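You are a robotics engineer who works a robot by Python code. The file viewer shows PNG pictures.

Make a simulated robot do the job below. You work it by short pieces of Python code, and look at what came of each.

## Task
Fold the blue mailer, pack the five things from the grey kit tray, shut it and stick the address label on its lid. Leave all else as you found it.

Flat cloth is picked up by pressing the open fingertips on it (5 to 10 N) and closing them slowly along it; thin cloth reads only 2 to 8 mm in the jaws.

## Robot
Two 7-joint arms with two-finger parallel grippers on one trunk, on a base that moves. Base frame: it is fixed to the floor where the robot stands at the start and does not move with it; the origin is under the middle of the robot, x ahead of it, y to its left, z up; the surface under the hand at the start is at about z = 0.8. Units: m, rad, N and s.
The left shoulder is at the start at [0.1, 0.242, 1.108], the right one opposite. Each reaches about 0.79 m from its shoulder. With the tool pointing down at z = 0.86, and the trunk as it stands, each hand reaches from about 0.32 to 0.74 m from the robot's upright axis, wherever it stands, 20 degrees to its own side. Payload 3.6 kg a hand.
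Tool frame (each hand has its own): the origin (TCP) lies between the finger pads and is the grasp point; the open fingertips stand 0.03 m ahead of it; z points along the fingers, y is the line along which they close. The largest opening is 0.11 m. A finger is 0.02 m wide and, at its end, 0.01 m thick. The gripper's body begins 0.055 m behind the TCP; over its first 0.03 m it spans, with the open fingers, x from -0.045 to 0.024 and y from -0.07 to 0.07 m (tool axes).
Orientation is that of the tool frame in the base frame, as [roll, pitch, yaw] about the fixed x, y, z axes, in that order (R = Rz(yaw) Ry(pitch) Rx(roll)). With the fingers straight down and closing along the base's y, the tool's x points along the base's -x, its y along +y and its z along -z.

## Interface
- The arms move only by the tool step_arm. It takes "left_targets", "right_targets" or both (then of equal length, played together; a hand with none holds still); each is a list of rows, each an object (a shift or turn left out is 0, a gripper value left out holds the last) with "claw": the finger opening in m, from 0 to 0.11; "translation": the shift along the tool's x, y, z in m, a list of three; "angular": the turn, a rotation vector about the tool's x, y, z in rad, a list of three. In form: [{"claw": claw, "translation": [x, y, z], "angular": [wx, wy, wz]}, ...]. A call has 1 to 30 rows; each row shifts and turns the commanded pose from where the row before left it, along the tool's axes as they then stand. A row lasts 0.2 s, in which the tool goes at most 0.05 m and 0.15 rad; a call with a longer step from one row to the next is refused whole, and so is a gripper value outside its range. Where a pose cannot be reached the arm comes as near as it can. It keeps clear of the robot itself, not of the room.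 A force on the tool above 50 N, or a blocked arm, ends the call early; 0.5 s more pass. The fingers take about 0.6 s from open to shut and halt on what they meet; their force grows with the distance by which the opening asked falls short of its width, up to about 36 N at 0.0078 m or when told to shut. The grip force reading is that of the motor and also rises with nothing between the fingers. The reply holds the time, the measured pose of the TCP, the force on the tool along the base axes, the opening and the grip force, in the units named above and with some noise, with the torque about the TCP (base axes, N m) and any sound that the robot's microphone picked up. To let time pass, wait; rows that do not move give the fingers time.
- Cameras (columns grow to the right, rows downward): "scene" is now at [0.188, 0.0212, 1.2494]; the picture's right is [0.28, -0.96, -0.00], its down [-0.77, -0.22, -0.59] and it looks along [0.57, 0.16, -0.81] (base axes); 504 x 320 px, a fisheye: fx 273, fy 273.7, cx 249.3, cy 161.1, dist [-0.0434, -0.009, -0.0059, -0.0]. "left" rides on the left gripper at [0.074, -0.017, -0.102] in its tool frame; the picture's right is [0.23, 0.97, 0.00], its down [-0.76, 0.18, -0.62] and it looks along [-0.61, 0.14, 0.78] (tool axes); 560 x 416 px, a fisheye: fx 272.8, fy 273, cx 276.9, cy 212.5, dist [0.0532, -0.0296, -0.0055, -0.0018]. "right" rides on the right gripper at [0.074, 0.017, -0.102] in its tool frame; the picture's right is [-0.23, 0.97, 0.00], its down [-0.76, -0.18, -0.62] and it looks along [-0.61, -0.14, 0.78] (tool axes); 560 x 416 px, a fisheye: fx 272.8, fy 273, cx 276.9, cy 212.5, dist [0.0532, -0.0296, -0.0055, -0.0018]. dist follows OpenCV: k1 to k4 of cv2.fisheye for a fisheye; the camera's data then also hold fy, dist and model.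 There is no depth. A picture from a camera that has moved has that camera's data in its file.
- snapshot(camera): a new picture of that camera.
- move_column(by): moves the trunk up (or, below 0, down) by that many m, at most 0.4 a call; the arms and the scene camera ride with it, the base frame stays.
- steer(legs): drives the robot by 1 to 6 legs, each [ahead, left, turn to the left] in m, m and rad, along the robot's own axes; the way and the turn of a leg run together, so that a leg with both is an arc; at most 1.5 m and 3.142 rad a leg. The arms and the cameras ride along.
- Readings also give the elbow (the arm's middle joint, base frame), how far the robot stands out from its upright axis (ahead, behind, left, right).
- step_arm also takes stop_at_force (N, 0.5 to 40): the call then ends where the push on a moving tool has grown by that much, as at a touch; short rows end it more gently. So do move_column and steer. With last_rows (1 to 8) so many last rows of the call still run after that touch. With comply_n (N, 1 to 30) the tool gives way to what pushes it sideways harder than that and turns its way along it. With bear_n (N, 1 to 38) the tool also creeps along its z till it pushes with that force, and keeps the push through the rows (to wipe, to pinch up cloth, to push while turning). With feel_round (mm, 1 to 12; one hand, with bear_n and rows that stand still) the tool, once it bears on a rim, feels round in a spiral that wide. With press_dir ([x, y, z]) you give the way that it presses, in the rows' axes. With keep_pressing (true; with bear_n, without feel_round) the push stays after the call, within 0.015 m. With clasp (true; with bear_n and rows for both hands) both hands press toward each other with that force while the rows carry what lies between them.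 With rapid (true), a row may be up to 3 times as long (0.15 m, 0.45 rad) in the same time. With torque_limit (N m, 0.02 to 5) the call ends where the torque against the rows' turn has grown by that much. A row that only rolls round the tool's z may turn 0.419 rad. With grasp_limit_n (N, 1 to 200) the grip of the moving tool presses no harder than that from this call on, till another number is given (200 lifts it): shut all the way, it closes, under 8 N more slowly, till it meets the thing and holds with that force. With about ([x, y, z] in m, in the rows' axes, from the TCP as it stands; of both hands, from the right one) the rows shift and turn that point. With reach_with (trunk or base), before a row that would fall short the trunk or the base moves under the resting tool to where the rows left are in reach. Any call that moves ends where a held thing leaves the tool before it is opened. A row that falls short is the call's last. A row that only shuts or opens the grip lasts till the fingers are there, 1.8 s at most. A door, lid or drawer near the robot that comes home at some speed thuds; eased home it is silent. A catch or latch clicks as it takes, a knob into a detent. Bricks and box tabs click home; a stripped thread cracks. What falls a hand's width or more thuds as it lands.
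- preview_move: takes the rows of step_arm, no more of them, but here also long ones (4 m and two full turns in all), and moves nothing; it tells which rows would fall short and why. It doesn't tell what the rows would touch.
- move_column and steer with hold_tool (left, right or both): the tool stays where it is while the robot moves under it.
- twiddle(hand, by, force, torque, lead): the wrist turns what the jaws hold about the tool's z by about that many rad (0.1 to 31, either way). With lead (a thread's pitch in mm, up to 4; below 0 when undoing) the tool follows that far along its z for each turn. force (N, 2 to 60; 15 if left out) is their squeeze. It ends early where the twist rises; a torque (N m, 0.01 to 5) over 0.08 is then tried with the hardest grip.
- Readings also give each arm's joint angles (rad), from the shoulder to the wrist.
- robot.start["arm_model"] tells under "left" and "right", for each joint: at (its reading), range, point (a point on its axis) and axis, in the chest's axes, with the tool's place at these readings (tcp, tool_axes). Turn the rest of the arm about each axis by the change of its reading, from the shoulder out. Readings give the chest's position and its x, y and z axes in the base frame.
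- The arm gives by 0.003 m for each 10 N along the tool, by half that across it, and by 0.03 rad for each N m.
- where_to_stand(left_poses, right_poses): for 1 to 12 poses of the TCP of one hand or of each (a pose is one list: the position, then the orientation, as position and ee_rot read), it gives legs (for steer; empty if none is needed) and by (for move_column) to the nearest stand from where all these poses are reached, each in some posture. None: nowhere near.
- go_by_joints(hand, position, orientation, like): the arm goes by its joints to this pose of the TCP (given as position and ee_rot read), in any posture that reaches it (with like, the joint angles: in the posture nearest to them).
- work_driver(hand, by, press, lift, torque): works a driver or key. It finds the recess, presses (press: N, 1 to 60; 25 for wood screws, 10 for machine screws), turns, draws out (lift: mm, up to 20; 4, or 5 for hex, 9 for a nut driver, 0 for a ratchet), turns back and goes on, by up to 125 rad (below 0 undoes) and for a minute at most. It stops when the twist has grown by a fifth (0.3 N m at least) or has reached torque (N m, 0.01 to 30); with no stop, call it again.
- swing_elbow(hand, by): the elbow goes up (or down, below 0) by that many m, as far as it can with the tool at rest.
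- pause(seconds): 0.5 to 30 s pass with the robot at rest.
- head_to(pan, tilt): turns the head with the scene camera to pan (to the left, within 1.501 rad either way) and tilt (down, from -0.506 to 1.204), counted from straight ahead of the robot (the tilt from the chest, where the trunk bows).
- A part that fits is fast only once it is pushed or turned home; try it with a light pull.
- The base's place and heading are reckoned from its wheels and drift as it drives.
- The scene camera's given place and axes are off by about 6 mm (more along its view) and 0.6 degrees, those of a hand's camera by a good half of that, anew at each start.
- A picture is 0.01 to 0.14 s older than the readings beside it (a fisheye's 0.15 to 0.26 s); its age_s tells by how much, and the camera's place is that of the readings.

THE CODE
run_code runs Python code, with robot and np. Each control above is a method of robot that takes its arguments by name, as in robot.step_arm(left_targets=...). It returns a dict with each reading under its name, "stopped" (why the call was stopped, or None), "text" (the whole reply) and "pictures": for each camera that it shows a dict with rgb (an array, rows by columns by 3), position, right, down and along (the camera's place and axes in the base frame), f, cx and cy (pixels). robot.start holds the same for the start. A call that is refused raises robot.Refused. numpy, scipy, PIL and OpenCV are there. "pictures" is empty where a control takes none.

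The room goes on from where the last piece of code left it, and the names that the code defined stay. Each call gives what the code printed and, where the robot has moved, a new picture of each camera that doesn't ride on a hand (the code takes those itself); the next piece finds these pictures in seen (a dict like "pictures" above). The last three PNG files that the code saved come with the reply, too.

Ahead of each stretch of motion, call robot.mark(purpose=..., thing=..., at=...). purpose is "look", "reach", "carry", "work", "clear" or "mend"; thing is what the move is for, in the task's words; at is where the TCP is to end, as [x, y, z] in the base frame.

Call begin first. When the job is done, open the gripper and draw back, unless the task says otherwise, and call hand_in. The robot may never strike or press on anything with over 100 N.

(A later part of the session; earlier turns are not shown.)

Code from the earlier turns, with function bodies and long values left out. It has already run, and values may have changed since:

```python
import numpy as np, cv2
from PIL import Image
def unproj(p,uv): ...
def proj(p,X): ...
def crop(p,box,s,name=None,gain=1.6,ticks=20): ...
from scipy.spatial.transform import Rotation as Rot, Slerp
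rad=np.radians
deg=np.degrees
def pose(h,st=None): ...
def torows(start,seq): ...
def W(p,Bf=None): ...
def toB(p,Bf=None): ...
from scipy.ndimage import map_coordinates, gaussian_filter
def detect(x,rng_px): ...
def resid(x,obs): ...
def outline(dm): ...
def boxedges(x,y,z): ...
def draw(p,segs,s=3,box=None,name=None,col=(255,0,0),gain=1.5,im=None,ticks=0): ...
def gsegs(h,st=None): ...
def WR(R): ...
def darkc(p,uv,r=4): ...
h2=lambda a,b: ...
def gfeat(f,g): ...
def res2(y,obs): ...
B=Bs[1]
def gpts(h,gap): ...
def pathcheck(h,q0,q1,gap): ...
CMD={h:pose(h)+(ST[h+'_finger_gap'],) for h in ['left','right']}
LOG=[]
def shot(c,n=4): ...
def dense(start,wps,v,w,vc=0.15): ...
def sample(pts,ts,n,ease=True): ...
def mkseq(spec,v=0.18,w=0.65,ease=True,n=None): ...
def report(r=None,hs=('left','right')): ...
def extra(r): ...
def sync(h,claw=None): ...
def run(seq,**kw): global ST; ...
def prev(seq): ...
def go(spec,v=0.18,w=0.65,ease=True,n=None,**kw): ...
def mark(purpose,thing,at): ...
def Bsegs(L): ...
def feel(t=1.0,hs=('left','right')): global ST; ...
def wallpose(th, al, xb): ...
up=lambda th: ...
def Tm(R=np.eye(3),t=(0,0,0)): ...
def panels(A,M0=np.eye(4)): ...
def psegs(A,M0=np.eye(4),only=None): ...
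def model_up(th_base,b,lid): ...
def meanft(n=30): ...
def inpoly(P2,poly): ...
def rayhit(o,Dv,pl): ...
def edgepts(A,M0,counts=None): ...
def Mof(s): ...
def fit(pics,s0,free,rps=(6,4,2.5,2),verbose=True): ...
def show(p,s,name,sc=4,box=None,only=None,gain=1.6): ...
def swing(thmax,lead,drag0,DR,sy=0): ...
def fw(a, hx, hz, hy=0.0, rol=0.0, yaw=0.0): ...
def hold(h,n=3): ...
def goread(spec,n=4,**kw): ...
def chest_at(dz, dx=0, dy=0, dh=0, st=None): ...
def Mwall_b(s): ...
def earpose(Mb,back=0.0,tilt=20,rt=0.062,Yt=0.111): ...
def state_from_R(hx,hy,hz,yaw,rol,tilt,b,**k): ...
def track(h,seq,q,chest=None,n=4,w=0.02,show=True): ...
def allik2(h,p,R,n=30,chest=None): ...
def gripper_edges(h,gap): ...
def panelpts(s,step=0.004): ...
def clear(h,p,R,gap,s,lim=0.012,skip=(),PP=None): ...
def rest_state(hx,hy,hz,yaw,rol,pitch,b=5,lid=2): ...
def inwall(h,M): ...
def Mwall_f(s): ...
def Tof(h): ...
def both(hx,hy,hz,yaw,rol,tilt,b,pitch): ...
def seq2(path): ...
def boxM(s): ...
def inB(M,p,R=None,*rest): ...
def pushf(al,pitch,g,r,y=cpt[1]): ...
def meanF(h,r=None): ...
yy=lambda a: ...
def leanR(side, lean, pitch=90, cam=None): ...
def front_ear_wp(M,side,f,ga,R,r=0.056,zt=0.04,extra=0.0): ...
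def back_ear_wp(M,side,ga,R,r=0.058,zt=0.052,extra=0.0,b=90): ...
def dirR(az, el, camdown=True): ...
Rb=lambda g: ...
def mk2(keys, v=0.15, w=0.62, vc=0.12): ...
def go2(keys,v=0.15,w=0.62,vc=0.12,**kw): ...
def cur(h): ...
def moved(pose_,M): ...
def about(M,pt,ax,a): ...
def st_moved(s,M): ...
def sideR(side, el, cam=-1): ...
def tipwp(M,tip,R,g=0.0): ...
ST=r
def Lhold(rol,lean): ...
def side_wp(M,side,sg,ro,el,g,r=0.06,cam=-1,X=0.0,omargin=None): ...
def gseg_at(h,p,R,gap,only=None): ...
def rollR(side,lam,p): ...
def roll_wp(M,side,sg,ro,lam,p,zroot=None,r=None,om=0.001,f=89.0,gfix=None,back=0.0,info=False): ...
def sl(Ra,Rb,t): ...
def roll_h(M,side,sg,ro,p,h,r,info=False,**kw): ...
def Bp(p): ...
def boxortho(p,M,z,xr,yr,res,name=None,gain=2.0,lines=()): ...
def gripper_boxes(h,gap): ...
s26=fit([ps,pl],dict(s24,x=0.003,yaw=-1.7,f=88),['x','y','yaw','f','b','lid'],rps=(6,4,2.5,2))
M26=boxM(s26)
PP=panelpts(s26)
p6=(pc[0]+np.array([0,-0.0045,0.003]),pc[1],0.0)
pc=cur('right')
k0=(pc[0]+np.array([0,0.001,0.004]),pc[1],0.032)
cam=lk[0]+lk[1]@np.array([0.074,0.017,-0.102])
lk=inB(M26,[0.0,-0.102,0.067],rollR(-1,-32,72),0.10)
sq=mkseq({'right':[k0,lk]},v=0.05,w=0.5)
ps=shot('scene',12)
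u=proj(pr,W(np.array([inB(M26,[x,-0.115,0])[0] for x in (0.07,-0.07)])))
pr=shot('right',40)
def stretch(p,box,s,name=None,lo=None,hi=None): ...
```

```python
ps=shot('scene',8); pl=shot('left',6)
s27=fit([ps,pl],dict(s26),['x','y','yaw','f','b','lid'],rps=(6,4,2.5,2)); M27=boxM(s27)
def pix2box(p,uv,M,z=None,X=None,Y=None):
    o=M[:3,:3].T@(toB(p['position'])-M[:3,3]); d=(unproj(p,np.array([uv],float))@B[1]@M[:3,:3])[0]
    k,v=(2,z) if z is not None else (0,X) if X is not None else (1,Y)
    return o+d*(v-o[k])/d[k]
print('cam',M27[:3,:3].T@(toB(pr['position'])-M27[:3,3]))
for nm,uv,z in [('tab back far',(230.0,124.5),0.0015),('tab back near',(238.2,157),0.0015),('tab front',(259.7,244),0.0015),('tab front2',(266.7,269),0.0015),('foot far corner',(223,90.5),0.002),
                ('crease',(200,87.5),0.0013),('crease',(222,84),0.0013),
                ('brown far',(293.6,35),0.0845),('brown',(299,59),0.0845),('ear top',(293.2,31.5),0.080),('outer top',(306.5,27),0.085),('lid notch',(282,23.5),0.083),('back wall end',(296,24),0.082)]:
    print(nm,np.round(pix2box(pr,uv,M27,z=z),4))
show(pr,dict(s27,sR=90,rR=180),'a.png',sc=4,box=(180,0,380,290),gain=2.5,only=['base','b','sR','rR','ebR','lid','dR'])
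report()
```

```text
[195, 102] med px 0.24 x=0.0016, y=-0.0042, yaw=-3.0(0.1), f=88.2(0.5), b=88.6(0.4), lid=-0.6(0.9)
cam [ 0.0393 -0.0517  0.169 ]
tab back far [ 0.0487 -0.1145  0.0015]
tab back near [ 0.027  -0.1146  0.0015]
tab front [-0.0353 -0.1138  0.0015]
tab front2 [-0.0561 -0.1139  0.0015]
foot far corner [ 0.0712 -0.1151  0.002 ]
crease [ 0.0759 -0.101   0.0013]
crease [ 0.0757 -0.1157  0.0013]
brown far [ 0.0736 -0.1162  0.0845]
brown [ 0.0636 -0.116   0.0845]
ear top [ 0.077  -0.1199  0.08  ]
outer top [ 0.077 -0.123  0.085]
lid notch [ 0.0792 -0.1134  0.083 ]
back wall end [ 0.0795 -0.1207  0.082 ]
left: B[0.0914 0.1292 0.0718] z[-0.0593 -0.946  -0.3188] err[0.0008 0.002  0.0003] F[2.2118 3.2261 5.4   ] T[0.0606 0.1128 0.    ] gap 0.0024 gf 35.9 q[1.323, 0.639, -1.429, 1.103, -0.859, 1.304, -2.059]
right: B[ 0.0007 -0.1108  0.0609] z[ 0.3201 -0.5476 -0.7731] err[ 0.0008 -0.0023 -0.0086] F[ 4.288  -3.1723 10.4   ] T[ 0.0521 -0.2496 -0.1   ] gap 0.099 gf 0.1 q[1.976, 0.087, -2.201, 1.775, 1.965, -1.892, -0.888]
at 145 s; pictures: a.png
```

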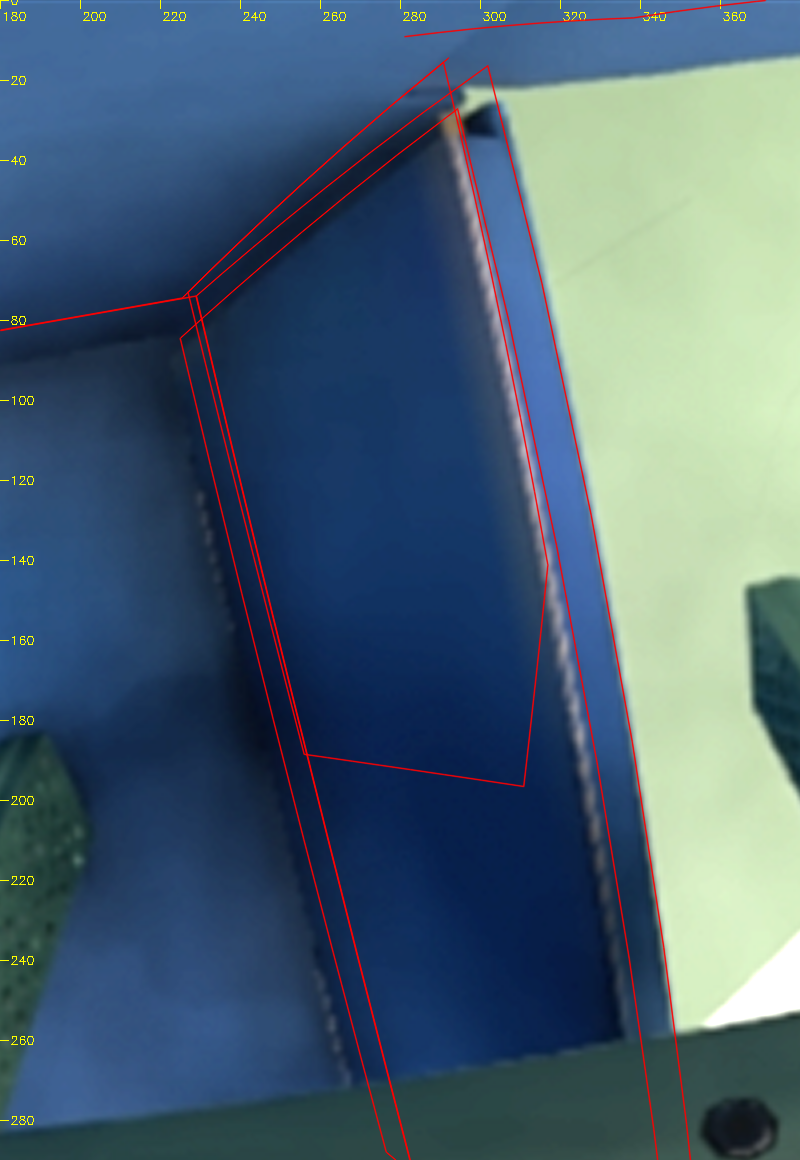

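```python
def ear_push_back(M,side,ga,R,gap,r=0.058,zt=0.052):
    # the rear finger's tip pushes the back ear's outer face
    d=np.array([-np.sin(rad(ga)),side*np.cos(rad(ga)),0]); o=np.array([np.cos(rad(ga)),side*np.sin(rad(ga)),0])
    yr=R[:,1]*np.sign(R[0,1]); 
    P=np.array([x*R[:,0]+(gap/2+y)*yr+0.03*R[:,2] for x in(-.01,.01) for y in(0,.011)]); k=P[(P@o).argmin()]
    c=np.array([0.082,side*0.12,0])+d*r+o*0.0014-k; c[2]=zt-0.03*R[2,2]
    return inB(M,c,R,gap)
M27=boxM(dict(s27,y=-0.005))
RbL=lambda g: dirR(-np.interp(g,[0,45,100,160],[88,80,52,36]),np.interp(g,[0,60,110,160],[28,36,50,56]),camdown=False)
sL=dict(s27,y=-0.005,sR=90,rR=180,f=88,b=89)
gs=[0,15,30,45,60,75,90,105,120,135,148,160]
arcb=[ear_push_back(M27,1,g,RbL(g),0.026,r=np.interp(g,[60,100,125],[0.058,0.056,0.058]),zt=np.interp(g,[0,60,120],[0.055,0.052,0.046])) for g in gs]
for w_,g in zip(arcb,gs): print(g,np.round(w_[0],3),clear('left',*w_,dict(sL,ebL=g),0.008))
print(cur('left'))
qs=track('left',arcb,np.array(ST['left_joint angles']))
Rhold=inB(M27,[0.0,-0.1195,0.059],rollR(-1,0,66),0.0)
print(clear('right',Rhold[0]-[0,0,0.003],Rhold[1],0.02,sL,0.008))
```

```text
0 [0.081 0.19  0.072] [('tip-', 'ebL', -0.0004), ('fing-', 'ebL', 0.0035)]
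15 [0.065 0.198 0.072] [('tip-', 'ebL', 0.0006)]
30 [0.049 0.193 0.072] [('tip-', 'ebL', 0.0011)]
45 [0.035 0.183 0.072] [('tip-', 'ebL', 0.0013)]
60 [0.022 0.169 0.072] [('tip-', 'ebL', 0.0014)]
75 [0.012 0.152 0.072] [('tip-', 'ebL', 0.0024)]
90 [0.008 0.133 0.072] [('tip+', 'ebL', 0.0078), ('tip-', 'ebL', 0.002)]
105 [0.008 0.115 0.073] [('tip+', 'ebL', 0.0064), ('tip-', 'ebL', 0.0027)]
120 [0.011 0.098 0.072] [('tip+', 'ebL', 0.0065), ('tip-', 'ebL', 0.0024)]
135 [0.018 0.082 0.072] [('tip+', 'ebL', 0.0068), ('tip-', 'ebL', 0.0022)]
148 [0.02  0.063 0.073] [('tip-', 'ebL', 0.0023)]
160 [0.031 0.055 0.073] [('tip-', 'ebL', 0.0026)]
(array([0.0906, 0.1272, 0.0715]), array([[ 0.0109, -0.9977, -0.0665],
       [-0.3227,  0.0594, -0.9446],
       [ 0.9464,  0.0318, -0.3213]]), 0.0)
   [ 1.39  0.81 -1.49  1.24 -0.96  1.26 -1.98] err 0.0 0.0 elbow [-0.18  0.45  0.24] d 0.523
   [ 1.38  0.89 -1.5   1.38 -0.97  1.15 -1.87] err 0.0 0.0 elbow [-0.2   0.47  0.25] d 0.5
   [ 1.39  0.95 -1.52  1.52 -1.    1.02 -1.72] err 0.0 0.0 elbow [-0.21  0.48  0.25] d 0.475
   [ 1.4   1.   -1.55  1.65 -1.05  0.89 -1.56] err 0.0 0.0 elbow [-0.22  0.49  0.26] d 0.45
   [ 1.45  1.04 -1.63  1.82 -1.18  0.65 -1.2 ] err 0.0 0.0 elbow [-0.23  0.5   0.27] d 0.414
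   [ 1.59  1.03 -1.79  1.97 -1.57  0.49 -0.59] err 0.0 0.0 elbow [-0.22  0.5   0.29] d 0.382
   [ 1.59  0.98 -1.78  2.06 -2.1   0.6  -0.  ] err 0.0 0.0 elbow [-0.2   0.49  0.29] d 0.36
   [ 1.58  0.9  -1.74  2.09 -2.36  0.8   0.27] err 0.0 0.0 elbow [-0.19  0.47  0.28] d 0.351
   [ 1.58  0.81 -1.73  2.09 -2.46  0.92  0.38] err 0.0 0.0 elbow [-0.17  0.45  0.28] d 0.353
   [ 1.59  0.74 -1.72  2.05 -2.51  1.02  0.47] err 0.0 0.0 elbow [-0.15  0.43  0.28] d 0.361
   [ 1.6   0.65 -1.72  2.03 -2.56  1.11  0.55] err 0.0 0.0 elbow [-0.14  0.41  0.28] d 0.367
   [ 1.61  0.59 -1.71  1.97 -2.56  1.16  0.57] err 0.0 0.0 elbow [-0.13  0.4   0.28] d 0.38
[('tip+', 'sR', 0.007), ('fing+', 'sR', 0.007), ('tip-', 'rR', 0.008), ('bump', 'sR', 0.0071), ('bump', 'rR', 0.0071)]
at 145 s; pictures: none, as the robot has not moved
```

```python
h1=inB(M27,[0.0,-0.113,0.066],rollR(-1,-14,69),0.06); h2=(Rhold[0],Rhold[1],0.024)
sq=mkseq({'right':[h1,h2]},v=0.05,w=0.5); sq['right']+=[(sq['right'][-1][0],sq['right'][-1][1],0.0)]*2
assert prev(sq)
mark('reach','right side wall of the blue mailer',Rhold[0])
r=run(sq,grasp_limit_n=200); report()
Pb=np.array([w_[0] for w_ in arcb]); g_=np.array(gs,float)
cf=[np.polyfit(g_,Pb[:,k],4) for k in range(3)]
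def backL(g,gap=0.026): return (np.array([np.polyval(c,g) for c in cf]),M27[:3,:3]@RbL(g),gap)
print(np.round([backL(g)[0]-w_[0] for g,w_ in zip(gs,arcb)],3).T)
ps=shot('scene',6); pl=shot('left',4)
s28=fit([ps,pl],dict(s27),['x','y','yaw','f','b','lid'],rps=(6,4,2.5,2))
```

```text
preview 9 rows: every row is in reach
  >> right joints allow a turn about the tool's z of: [4.014, -2.094] | stops so far: 2, the hardest at 53 N
left: B[0.0924 0.1273 0.0728] z[-0.0652 -0.9466 -0.3158] err[0.0018 0.     0.0013] F[ 0.6925 -1.8789  5.5   ] T[ 0.1579  0.1652 -0.05  ] gap 0.0024 gf 35.3 q[1.323, 0.635, -1.429, 1.107, -0.86, 1.3, -2.054]
right: B[-0.0062 -0.1249  0.0535] z[ 0.4229 -0.0358 -0.9055] err[-0.0016 -0.0006 -0.008 ] F[0.5074 4.6736 4.8   ] T[ 0.5101  0.3589 -0.02  ] gap 0.0091 gf 36.0 q[1.855, 0.565, -2.035, 2.11, 1.375, -1.478, -0.937]
[[-0.     0.    -0.    -0.001  0.     0.001  0.    -0.    -0.    -0.002  0.003 -0.001]
 [ 0.    -0.001  0.001  0.    -0.    -0.     0.     0.    -0.    -0.002  0.003 -0.001]
 [ 0.    -0.    -0.     0.     0.    -0.    -0.    -0.     0.    -0.    -0.     0.   ]]
[198, 95] med px 0.28 x=0.0000, y=-0.0054, yaw=-3.2(0.1), f=89.0(0.5), b=88.3(0.4), lid=-1.0(0.7)
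at 147 s; pictures: scene
```

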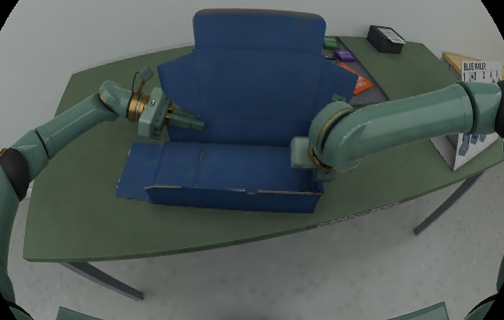

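```python
Told=Tm(WR(p6[1]),W(p6[0])); Tnew=Tm(WR(pc[1]),W(pc[0])); Tc=Told@np.linalg.inv(Tnew)@Tm(CMD['right'][1],CMD['right'][0])
CMD['right']=(Tc[:3,3],Tc[:3,:3],0.0); report(hs=['right']); print(deg(Rot.from_matrix(pose('right')[1]@CMD['right'][1].T).as_rotvec())@B[1])
dB=np.array([-0.0016,-0.0004,0])
lc=cur('left')
o1=(lc[0]+np.array([0,0.002,0.001]),lc[1],0.016); o2=(lc[0]+np.array([0.001,0.04,0.001]),sl(lc[1],backL(0)[1],0.6),0.026)
sweep=[(w_[0]+dB,w_[1],w_[2]) for w_ in [backL(g) for g in [3,15,30,45,60,75,90,105,120,135,148,159]]]
mark('work','back left ear of the blue mailer',sweep[-1][0])
r=go({'left':[o1+(0.05,),o2+(0.1,)]+sweep},v=0.08,w=0.5)
report(hs=['right'])
ps=shot('scene',2); pl=shot('left',2)
s29=fit([ps],dict(s28,ebL=155),['x','y','yaw','f','b'],rps=(6,4,2.5,2)); show(ps,s29,'a.png'); show(pl,s29,'b.png',sc=2,box=(0,0,560,416))
```

```text
right: B[-0.0062 -0.1249  0.0535] z[ 0.4229 -0.0358 -0.9055] err[-0.0015  0.0025  0.0017] F[0.5074 4.6736 4.8   ] T[ 0.5101  0.3589 -0.02  ] gap 0.0091 gf 36.0 q[1.855, 0.565, -2.035, 2.11, 1.375, -1.478, -0.937]
[ 0.955  -0.2436 -0.2672]
preview 18 rows: every row is in reach
  >> left joints allow a turn about the tool's z of: [4.712, -2.793] | stops so far: 2, the hardest at 53 N
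left: B[0.0313 0.0545 0.0729] z[ 0.4396 -0.3544 -0.8253] err[ 0.0034  0.0001 -0.0005] F[-1.561   0.8563 -1.2   ] T[0.0434 0.0511 0.02  ] gap 0.0256 gf 0.1 q[1.669, 0.585, -1.787, 1.977, -2.546, 1.108, 0.648]
right: B[-0.0061 -0.1265  0.0531] z[ 0.4229 -0.0352 -0.9055] err[-0.0014  0.0009  0.0013] F[-0.6168  0.1718  5.9   ] T[ 0.5088  0.3365 -0.18  ] gap 0.0091 gf 35.9 q[1.852, 0.571, -2.037, 2.11, 1.368, -1.475, -0.941]
[182] med px 0.18 x=-0.0006, y=-0.0067, yaw=-2.6(0.1), f=88.9(1.9), b=88.0(0.4)
at 151 s; pictures: scene, a.png, b.png
```

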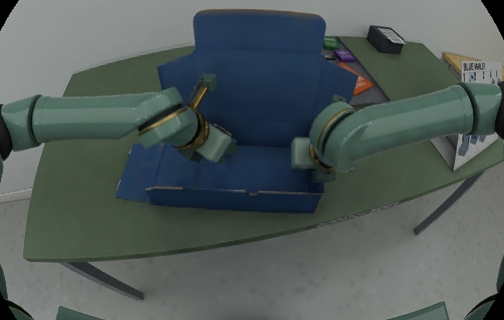

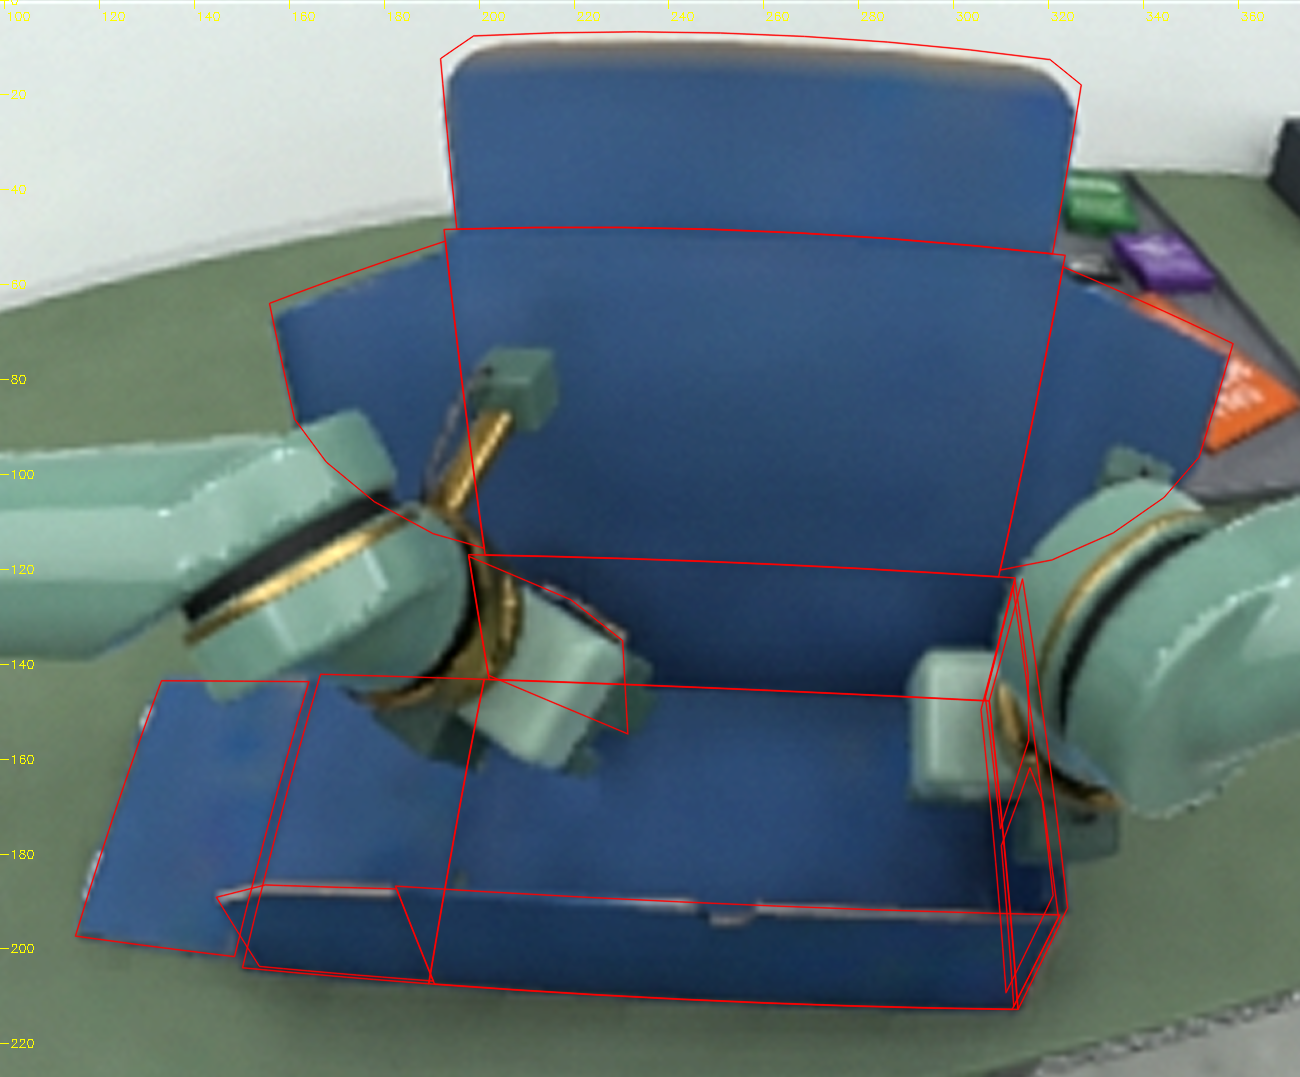

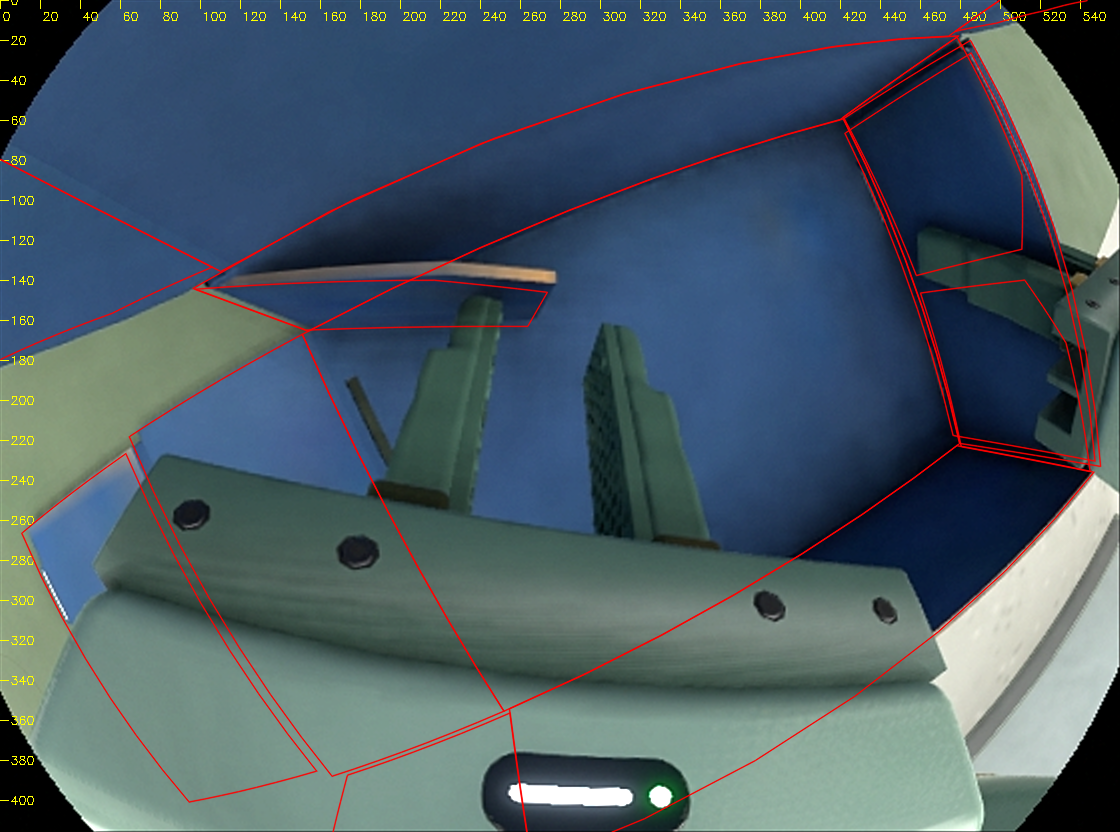

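```python
pl=shot('left',30)
a=crop(pl,(405,45,495,235),6,gain=3.5); b=crop(pl,(140,150,230,245),6,gain=2); c=crop(pl,(0,240,90,335),6,gain=1.5)
Image.fromarray(np.hstack([a,np.vstack([b,c])])).save('a.png')
s29=fit([ps,pl],dict(s29,ebL=158),['x','y','yaw','f','b'],rps=(4,2.5,2))
M29=boxM(s29)
print('cam',M29[:3,:3].T@(toB(pl['position'])-M29[:3,3]))
```

```text
[174, 52] med px 0.27 x=-0.0004, y=-0.0076, yaw=-2.7(0.1), f=90.4(0.3), b=87.6(0.3)
cam [0.0392 0.0733 0.1922]
at 151 s; pictures: a.png
```

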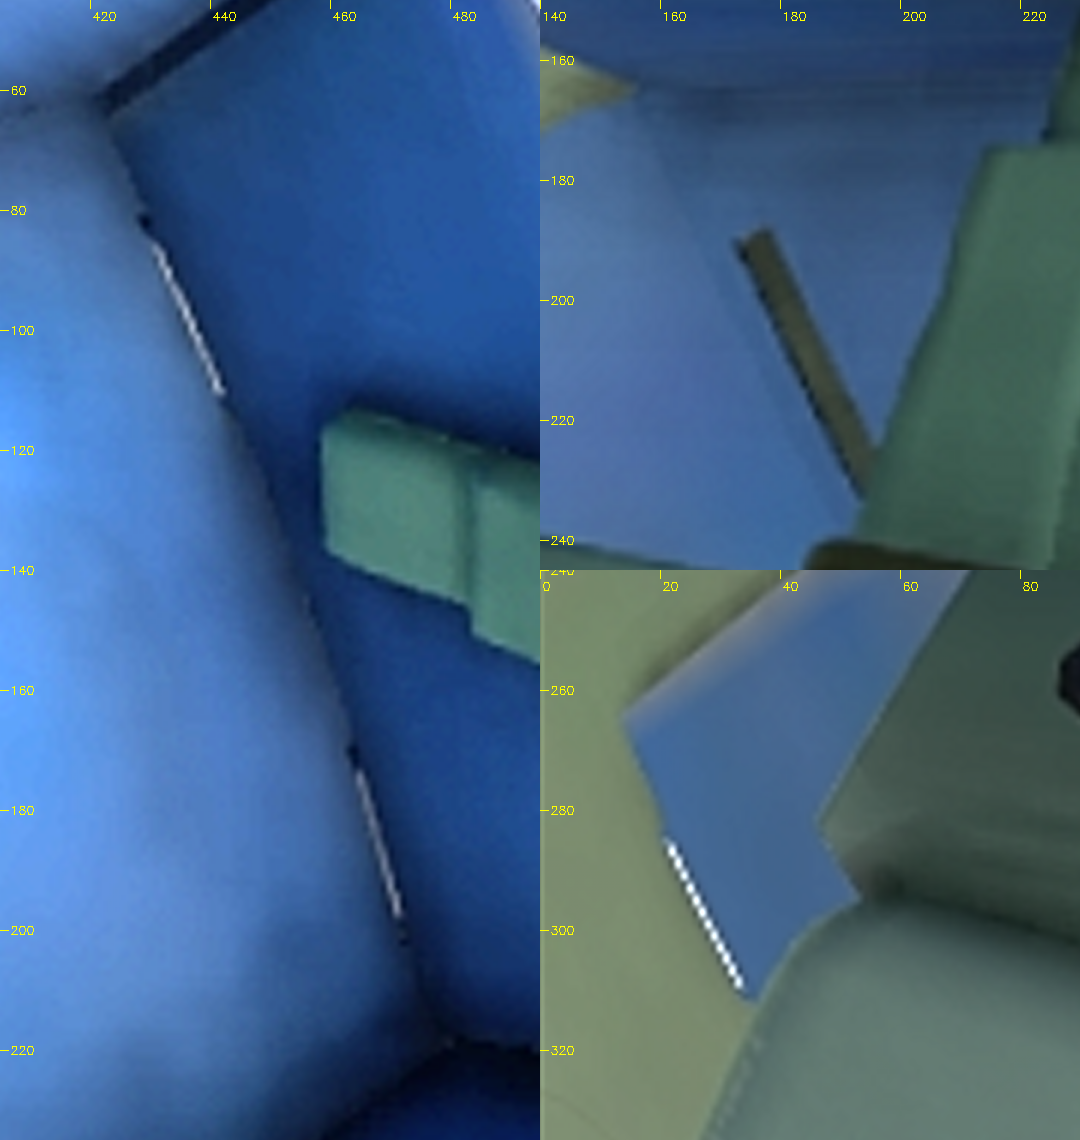

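```python
RbL2=lambda g: dirR(-np.interp(g,[86,110,135,160],[4,18,30,36]),np.interp(g,[86,160],[54,56]),camdown=False)
gs2=[148,135,122,110,98,86]
ret=[ear_push_back(M29,1,g,RbL2(g),0.028,r=np.interp(g,[86,110,135],[0.042,0.052,0.057]),zt=0.046) for g in gs2]
sL=dict(s29,sR=90,rR=180)
for w_,g in zip(ret,gs2): print(g,np.round(w_[0],3),clear('left',*w_,dict(sL,ebL=g),0.008))
d=np.array([-np.sin(rad(86)),np.cos(rad(86)),0]); Rg=RbL2(86)
tip=np.array([0.082,0.12,0.045])+d*0.04
gl=inB(M29,tip-0.03*Rg[:,2],Rg,0.0); print(gl[0],clear('left',gl[0],gl[1],0.003,dict(sL,ebL=86),0.01))
dl=np.array([-0.002,0,0])
sq=mkseq({'left':[(w_[0]+dl,w_[1],w_[2]) for w_ in ret]+[(gl[0]+dl,gl[1],0.0,0.05)]},v=0.08,w=0.5); sq['left']+=[sq['left'][-1]]
assert prev(sq)
mark('mend','back wall of the blue mailer',gl[0])
r=run(sq,grasp_limit_n=200); report()
pl=shot('left',8); ps=shot('scene',6)
s30=fit([ps,pl],dict(s29,ebL=86),['x','y','yaw','f','b'],rps=(4,2.5,2)); show(pl,s30,'b.png',sc=2,box=(0,0,560,416))
```

```text
148 [0.019 0.057 0.073] [('tip-', 'ebL', 0.0034)]
135 [0.015 0.073 0.073] [('tip-', 'ebL', 0.0035)]
122 [0.01  0.082 0.073] [('tip-', 'ebL', 0.0029)]
110 [0.008 0.09  0.073] [('tip-', 'ebL', 0.003)]
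98 [0.012 0.098 0.073] [('tip-', 'ebL', 0.0024), ('fing-', 'ebL', 0.0079)]
86 [0.035 0.102 0.073] [('tip-', 'ebL', 0.0012), ('fing-', 'ebL', 0.0012)]
[0.0299 0.1151 0.0718] [('tip+', 'ebL', 0.0016), ('fing+', 'ebL', 0.0017), ('tip-', 'ebL', 0.0013), ('fing-', 'ebL', 0.0013)]
preview 10 rows: every row is in reach
  >> left joints allow a turn about the tool's z of: [4.887, -1.745] | stops so far: 2, the hardest at 53 N
left: B[0.0311 0.1153 0.0691] z[ 0.5845 -0.0667 -0.8086] err[ 0.0032  0.0002 -0.0027] F[ 2.8488 -0.3072  1.1   ] T[-0.0051  0.063   0.01  ] gap 0.0021 gf 36.3 q[1.742, 0.6, -1.906, 2.084, -2.857, 1.466, 1.19]
right: B[-0.006  -0.1269  0.0531] z[ 0.4231 -0.0331 -0.9055] err[-0.0013  0.0005  0.0013] F[-0.4099 -1.5881  5.5   ] T[0.5863 0.3587 0.2   ] gap 0.0091 gf 35.4 q[1.854, 0.572, -2.035, 2.115, 1.368, -1.475, -0.946]
[175, 51] med px 0.2 x=-0.0009, y=-0.0073, yaw=-2.3(0.1), f=89.0(0.4), b=88.1(0.4)
at 153 s; pictures: scene, b.png
```

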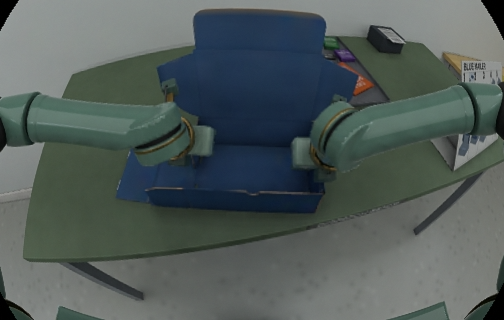

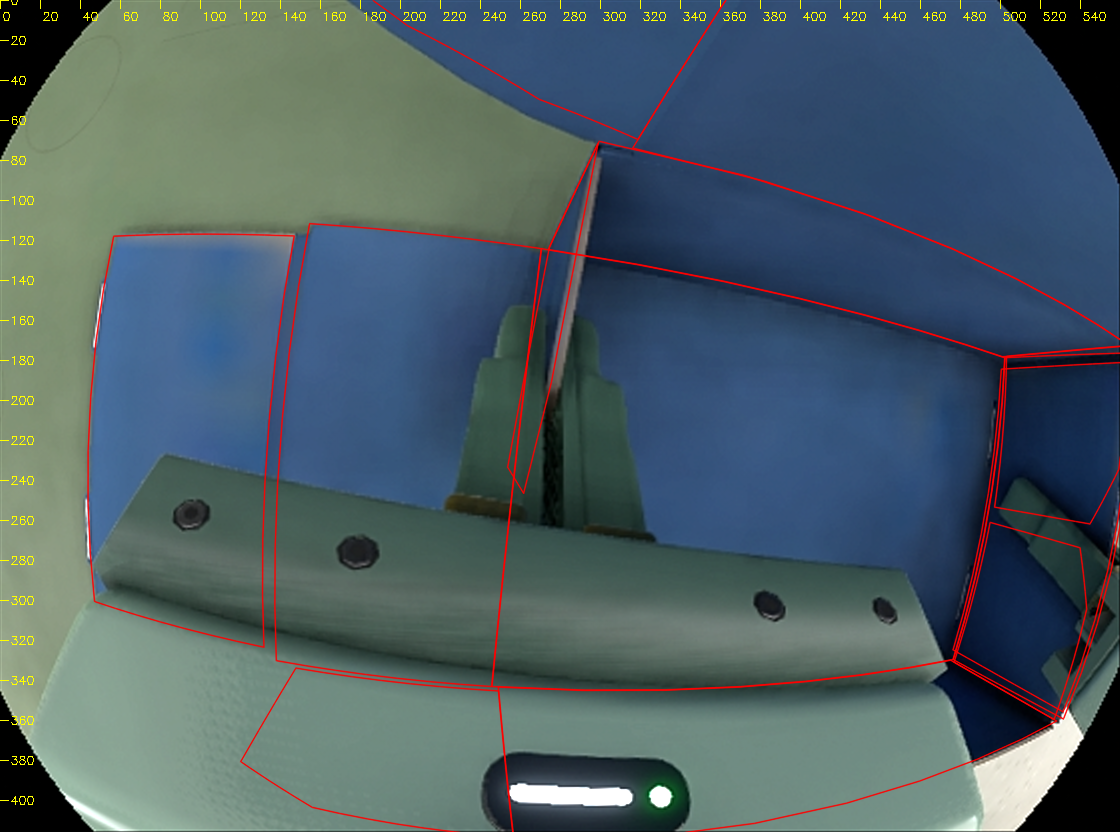

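```python
pl_base=shot('left',30)
M30=boxM(s30)
rc=cur('right'); r1=(rc[0]+np.array([0,0.0005,0.006]),rc[1],0.016)
lc=cur('left'); l1=moved(lc,about(M30,[0.082,0,0],[0,1,0],-3.3))
print(l1[0]-lc[0])
sq=mk2([dict(right=(rc[0]+np.array([0,0.0005,0.002]),rc[1],0.016),left=lc),dict(right=r1,left=lc),dict(right=r1,left=l1)],v=0.012,w=0.12,vc=0.05)
for h in sq: sq[h]+=[sq[h][-1]]*2
assert prev(sq)
mark('mend','back wall of the blue mailer',l1[0])
r=run(sq); report(); print(meanF('left'),meanF('right'))
pl=shot('left',30); ps=shot('scene',6)
s31=fit([ps,pl],dict(s30,b=90),['x','y','yaw','f','b'],rps=(4,2.5,2))
Image.fromarray(np.hstack([crop(p_,(465,170,525,335),6,gain=3.5) for p_ in (pl_base,pl)])).save('a.png')
```

```text
[-0.0039  0.0002 -0.0035]
preview 9 rows: every row is in reach
  >> left joints allow a turn about the tool's z of: [4.887, -1.396] | right joints allow a turn about the tool's z of: [4.014, -2.094] | stops so far: 2, the hardest at 53 N
left: B[0.0278 0.1159 0.0681] z[ 0.6286 -0.0713 -0.7744] err[ 0.0037  0.0007 -0.0002] F[ 0.3666 -0.6047  1.4   ] T[ 0.0239  0.1733 -0.08  ] gap 0.0021 gf 36.1 q[1.988, 0.48, -2.232, 2.119, -2.85, 1.285, 1.552]
right: B[-0.0048 -0.1268  0.0558] z[ 0.425  -0.0532 -0.9036] err[-0.0001  0.0001 -0.002 ] F[-0.0257  0.3152  0.7   ] T[ 0.0078 -0.0184  0.    ] gap 0.0162 gf 0.0 q[1.868, 0.552, -2.04, 2.107, 1.396, -1.503, -0.93]
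[ 0.1115 -0.0829  0.96  ] [ 0.2097 -0.2367  0.04  ]
[178, 55] med px 0.31 x=-0.0011, y=-0.0071, yaw=-2.3(0.1), f=89.0(0.4), b=92.4(0.3)
at 156 s; pictures: scene, a.png
```

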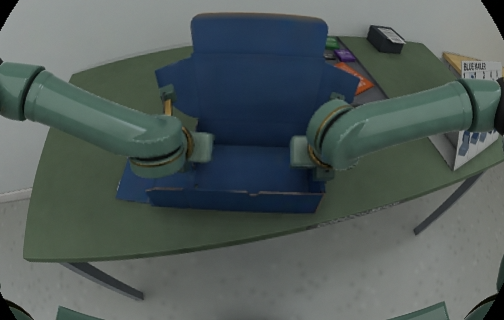

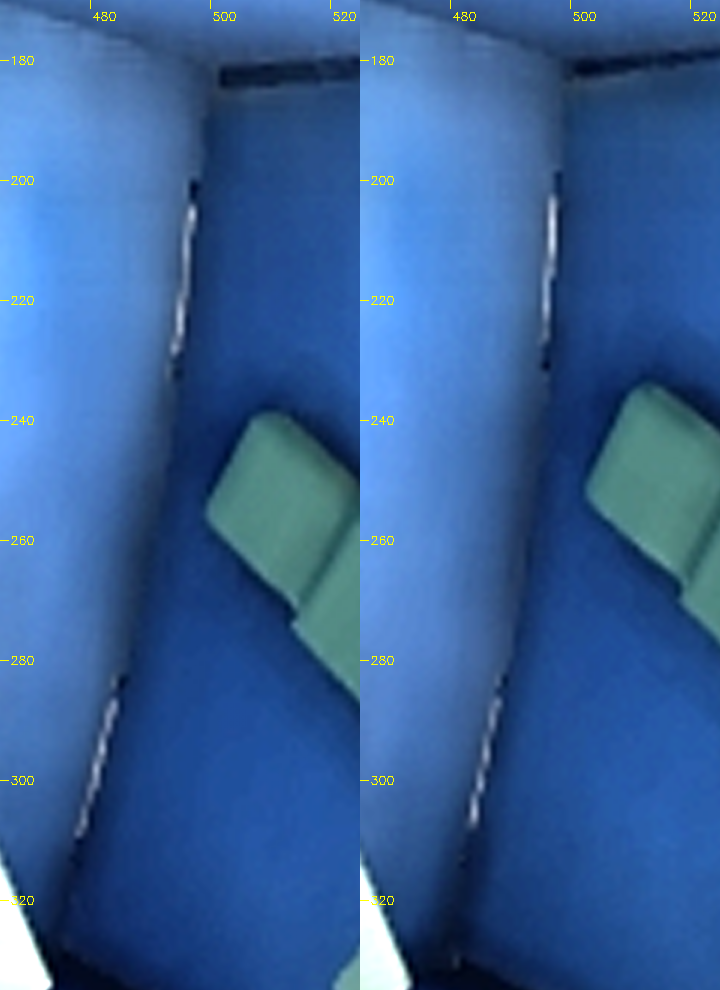

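```python
rc=cur('right'); r2=(rc[0]+np.array([0.003,0,-0.005]),rc[1],0.016); r3=(r2[0]+np.array([0,0,-0.003]),rc[1],0.0); r4=(r2[0]+np.array([0,0,-0.0115]),rc[1],0.0)
sq=mk2([dict(right=r2),dict(right=r3),dict(right=r4)],v=0.012,vc=0.05); sq['right']+=[sq['right'][-1]]*3
mark('work','top of the right inner wall',r4[0])
def run(seq,tol=0.02,**kw):
    global ST
    n=len(next(iter(seq.values()))); k=int(np.ceil(n/30)); sz=int(np.ceil(n/k))
    for i in range(0,n,sz):
        a={h+'_targets':torows(CMD[h][:2],s[i:i+sz]) for h,s in seq.items()}
        r=robot.step_arm(**a,**kw); ST=r; LOG.append(r['text']); extra(r)
        for h,s in seq.items(): CMD[h]=s[i:i+sz][-1]
        if r['stopped']:
            print('STOPPED',r['stopped'])
            for h in seq: sync(h)
            return r
        bad=[h for h in seq if np.linalg.norm(pose(h)[0]-CMD[h][0])>tol]
        if bad: print('SHORT',bad); return r
    return r
r=run(sq,grasp_limit_n=10); report(); print(meanF('left'),meanF('right'))
pl2=shot('left',30)
Image.fromarray(np.hstack([crop(p_,(465,170,525,335),6,gain=3.5) for p_ in (pl,pl2)])).save('a.png')
pr=shot('right',16); crop(pr,(180,0,300,90),8,'b.png',gain=2.0)
```

```text
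>> right joints allow a turn about the tool's z of: [4.014, -2.269] | stops so far: 2, the hardest at 53 N
left: B[0.0268 0.116  0.0682] z[ 0.6307 -0.0664 -0.7731] err[ 0.0027  0.0008 -0.0001] F[ 1.1472  2.6634 -0.4   ] T[0.0568 0.1982 0.15  ] gap 0.0021 gf 36.2 q[1.986, 0.48, -2.231, 2.115, -2.85, 1.288, 1.552]
right: B[-0.0033 -0.1266  0.0493] z[ 0.4073 -0.0395 -0.9124] err[-0.0016  0.0003  0.008 ] F[-2.1538 -7.4412 24.3   ] T[0.3956 0.9079 0.09  ] gap 0.0099 gf 7.5 q[1.848, 0.562, -2.032, 2.084, 1.391, -1.466, -0.974]
[ 2.3214  2.8163 -0.44  ] [-1.971  -6.5696 24.98  ]
at 159 s; pictures: scene, a.png, b.png
```

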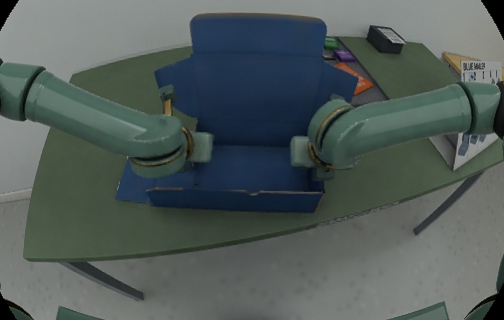

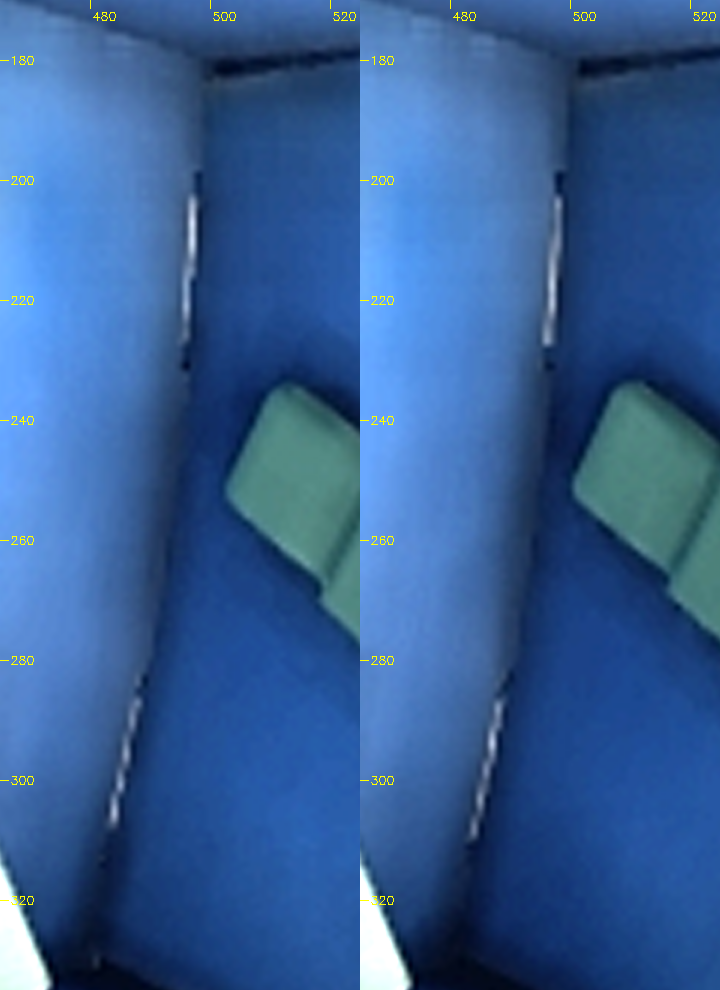

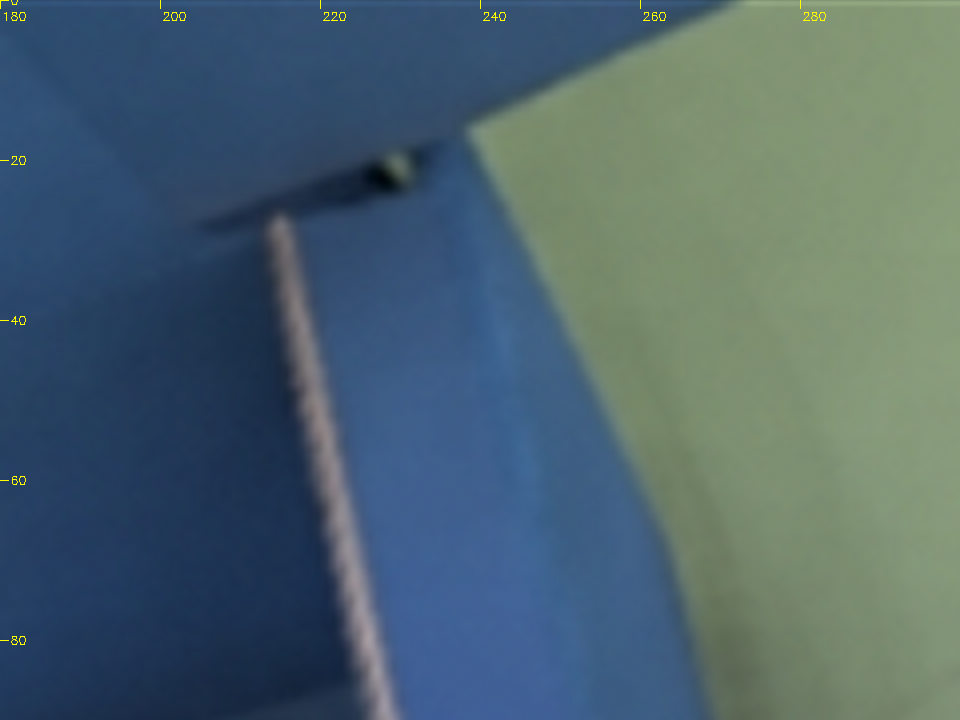

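```python
rc=cur('right')
Mx=about(M30,[0,-0.12,0.086],[1,0,0],-3.5)
r5=moved(rc,Mx); r5=(r5[0]+np.array([0,-0.001,0.004]),r5[1],0.0); r6=(r5[0]+np.array([0,0,-0.009]),r5[1],0.0)
sq=mk2([dict(right=r5)],v=0.012,w=0.12); sq['right']+=[sq['right'][-1]]*2
mark('work','tabs of the right inner wall',r6[0])
r=run(sq,grasp_limit_n=20); report(hs=['right'])
pl3=shot('left',16)
sq=mk2([dict(right=r6)],v=0.012,w=0.12); sq['right']+=[sq['right'][-1]]*3
r=run(sq,grasp_limit_n=12); report(); print(meanF('left'),meanF('right'))
pl4=shot('left',16)
Image.fromarray(np.hstack([crop(p_,(465,170,525,335),6,gain=3.5) for p_ in (pl2,pl3,pl4)])).save('a.png')
pr=shot('right',16); crop(pr,(180,0,300,90),8,'b.png',gain=2.0)
```

```text
>> right joints allow a turn about the tool's z of: [4.014, -2.094] | stops so far: 2, the hardest at 53 N
right: B[-0.0031 -0.1282  0.05  ] z[ 0.4081 -0.0579 -0.9111] err[-0.0013  0.0026  0.0046] F[-1.5162  3.8106 10.1   ] T[1.4716 0.5514 0.2   ] gap 0.0107 gf 22.1 q[1.855, 0.553, -2.04, 2.086, 1.401, -1.487, -0.97]
  >> right joints allow a turn about the tool's z of: [4.014, -2.094] | stops so far: 2, the hardest at 53 N
left: B[0.0258 0.1147 0.0682] z[ 0.63   -0.0733 -0.7732] err[ 0.0018 -0.0006 -0.0001] F[ 3.2424 -0.4655 -0.4   ] T[ 0.0133  0.0709 -0.01  ] gap 0.0021 gf 35.9 q[1.984, 0.48, -2.231, 2.114, -2.854, 1.283, 1.55]
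right: B[-0.0031 -0.1281  0.0496] z[ 0.4064 -0.0684 -0.9111] err[-0.0012  0.0027  0.0132] F[-1.3839 -2.8731 34.5   ] T[1.1154 1.03   0.32  ] gap 0.0116 gf 14.5 q[1.855, 0.545, -2.042, 2.077, 1.41, -1.494, -0.979]
[ 3.5043 -0.8756 -0.22  ] [-1.29   -2.5069 35.15  ]
at 162 s; pictures: scene, a.png, b.png
```

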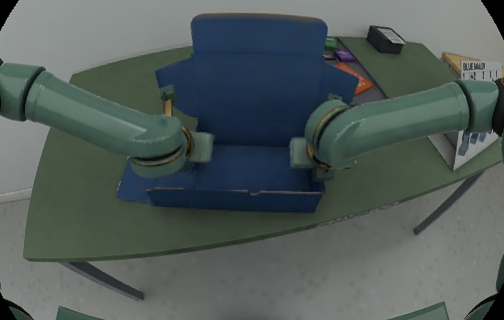

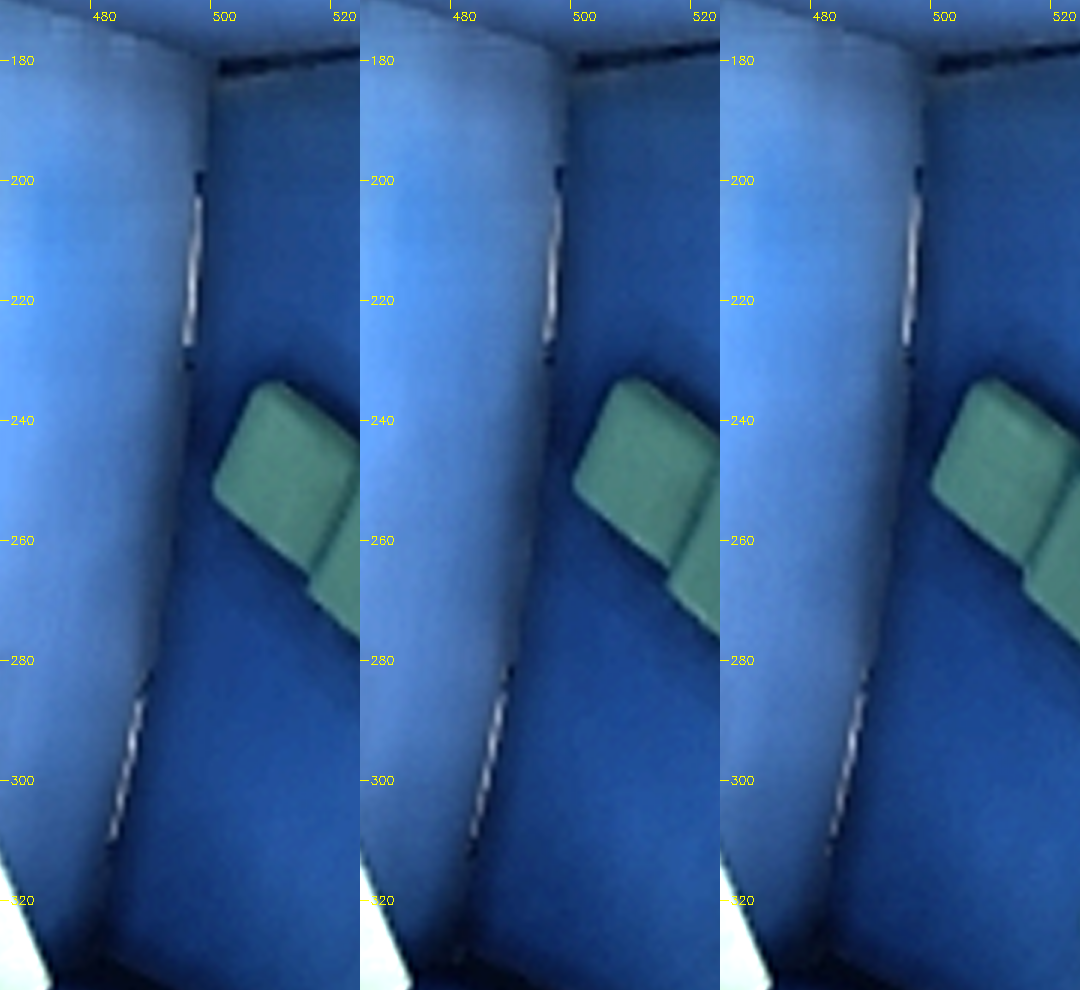

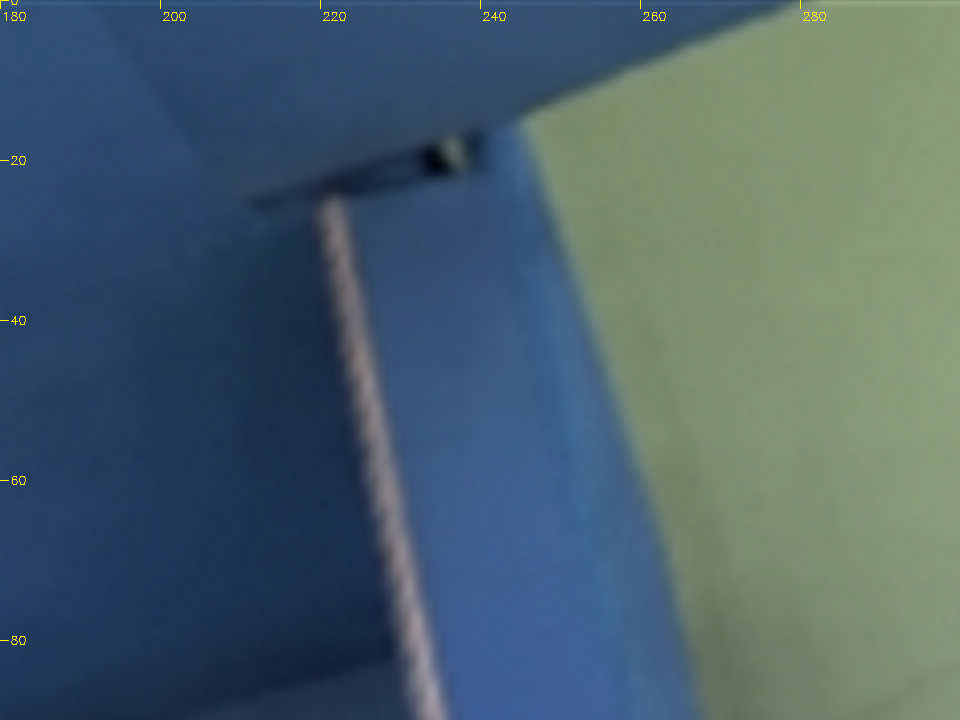

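```python
pl4=shot('left',60)
s32=fit([ps,pl4],dict(s31),['x','y','yaw'],rps=(3,2)); M32=boxM(s32)
lin=(pl4['rgb']/255.)**2.2
def prof(xs,ys,z):
    out=[]
    for x in xs:
        P=np.c_[np.full(len(ys),x),ys,np.full(len(ys),z)]@M32[:3,:3].T+M32[:3,3]; u=proj(pl4,W(P))
        out.append(np.stack([map_coordinates(lin[...,k],[u[:,1],u[:,0]],order=1) for k in range(3)],1))
    return np.mean(out,0)
ys=np.arange(0.283,0.307,0.0002)
res={}
for nm,xs in [('tab',np.linspace(0.032,0.052,40)),('plain1',np.linspace(0.062,0.070,20)),('plain2',np.linspace(0.005,0.022,30)),('tabF',np.linspace(-0.052,-0.032,40)),('plain3',np.linspace(-0.022,-0.005,30))]:
    p=prof(xs,ys,0.0); b=p[:20].mean(0); g=p[-20:].mean(0)
    A=np.linalg.lstsq(np.stack([b,g,np.ones(3)],1),p.T,rcond=None)[0]
    print(nm,'blue ends',round(ys[0]+A[0].sum()*0.0002,4),'green starts',round(ys[-1]-A[1].sum()*0.0002,4),'white int',round(A[2].sum()*0.2,3),'peak',round(A[2].max(),3),np.round(b,3))
boxortho(pl4,M32,0.0,(-0.09,0.09),(0.10,0.31),0.0002,'a.png',gain=1.8,lines=(0.1225,0.207,0.212,0.295));
print('cam',M32[:3,:3].T@(toB(pl4['position'])-M32[:3,3]))
```

```text
[181, 56] med px 0.29 x=-0.0013, y=-0.0068, yaw=-2.1(0.1)
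tab blue ends 0.2959 green starts 0.297 white int 0.444 peak 0.254 [0.022 0.057 0.125]
plain1 blue ends 0.2941 green starts 0.2949 white int -0.015 peak 0.002 [0.021 0.057 0.133]
plain2 blue ends 0.2941 green starts 0.295 white int 0.004 peak 0.003 [0.022 0.057 0.125]
tabF blue ends 0.2978 green starts 0.2985 white int 0.436 peak 0.18 [0.027 0.059 0.105]
plain3 blue ends 0.294 green starts 0.2949 white int 0.003 peak 0.003 [0.021 0.054 0.117]
cam [0.0165 0.1393 0.1872]
at 162 s; pictures: a.png
```

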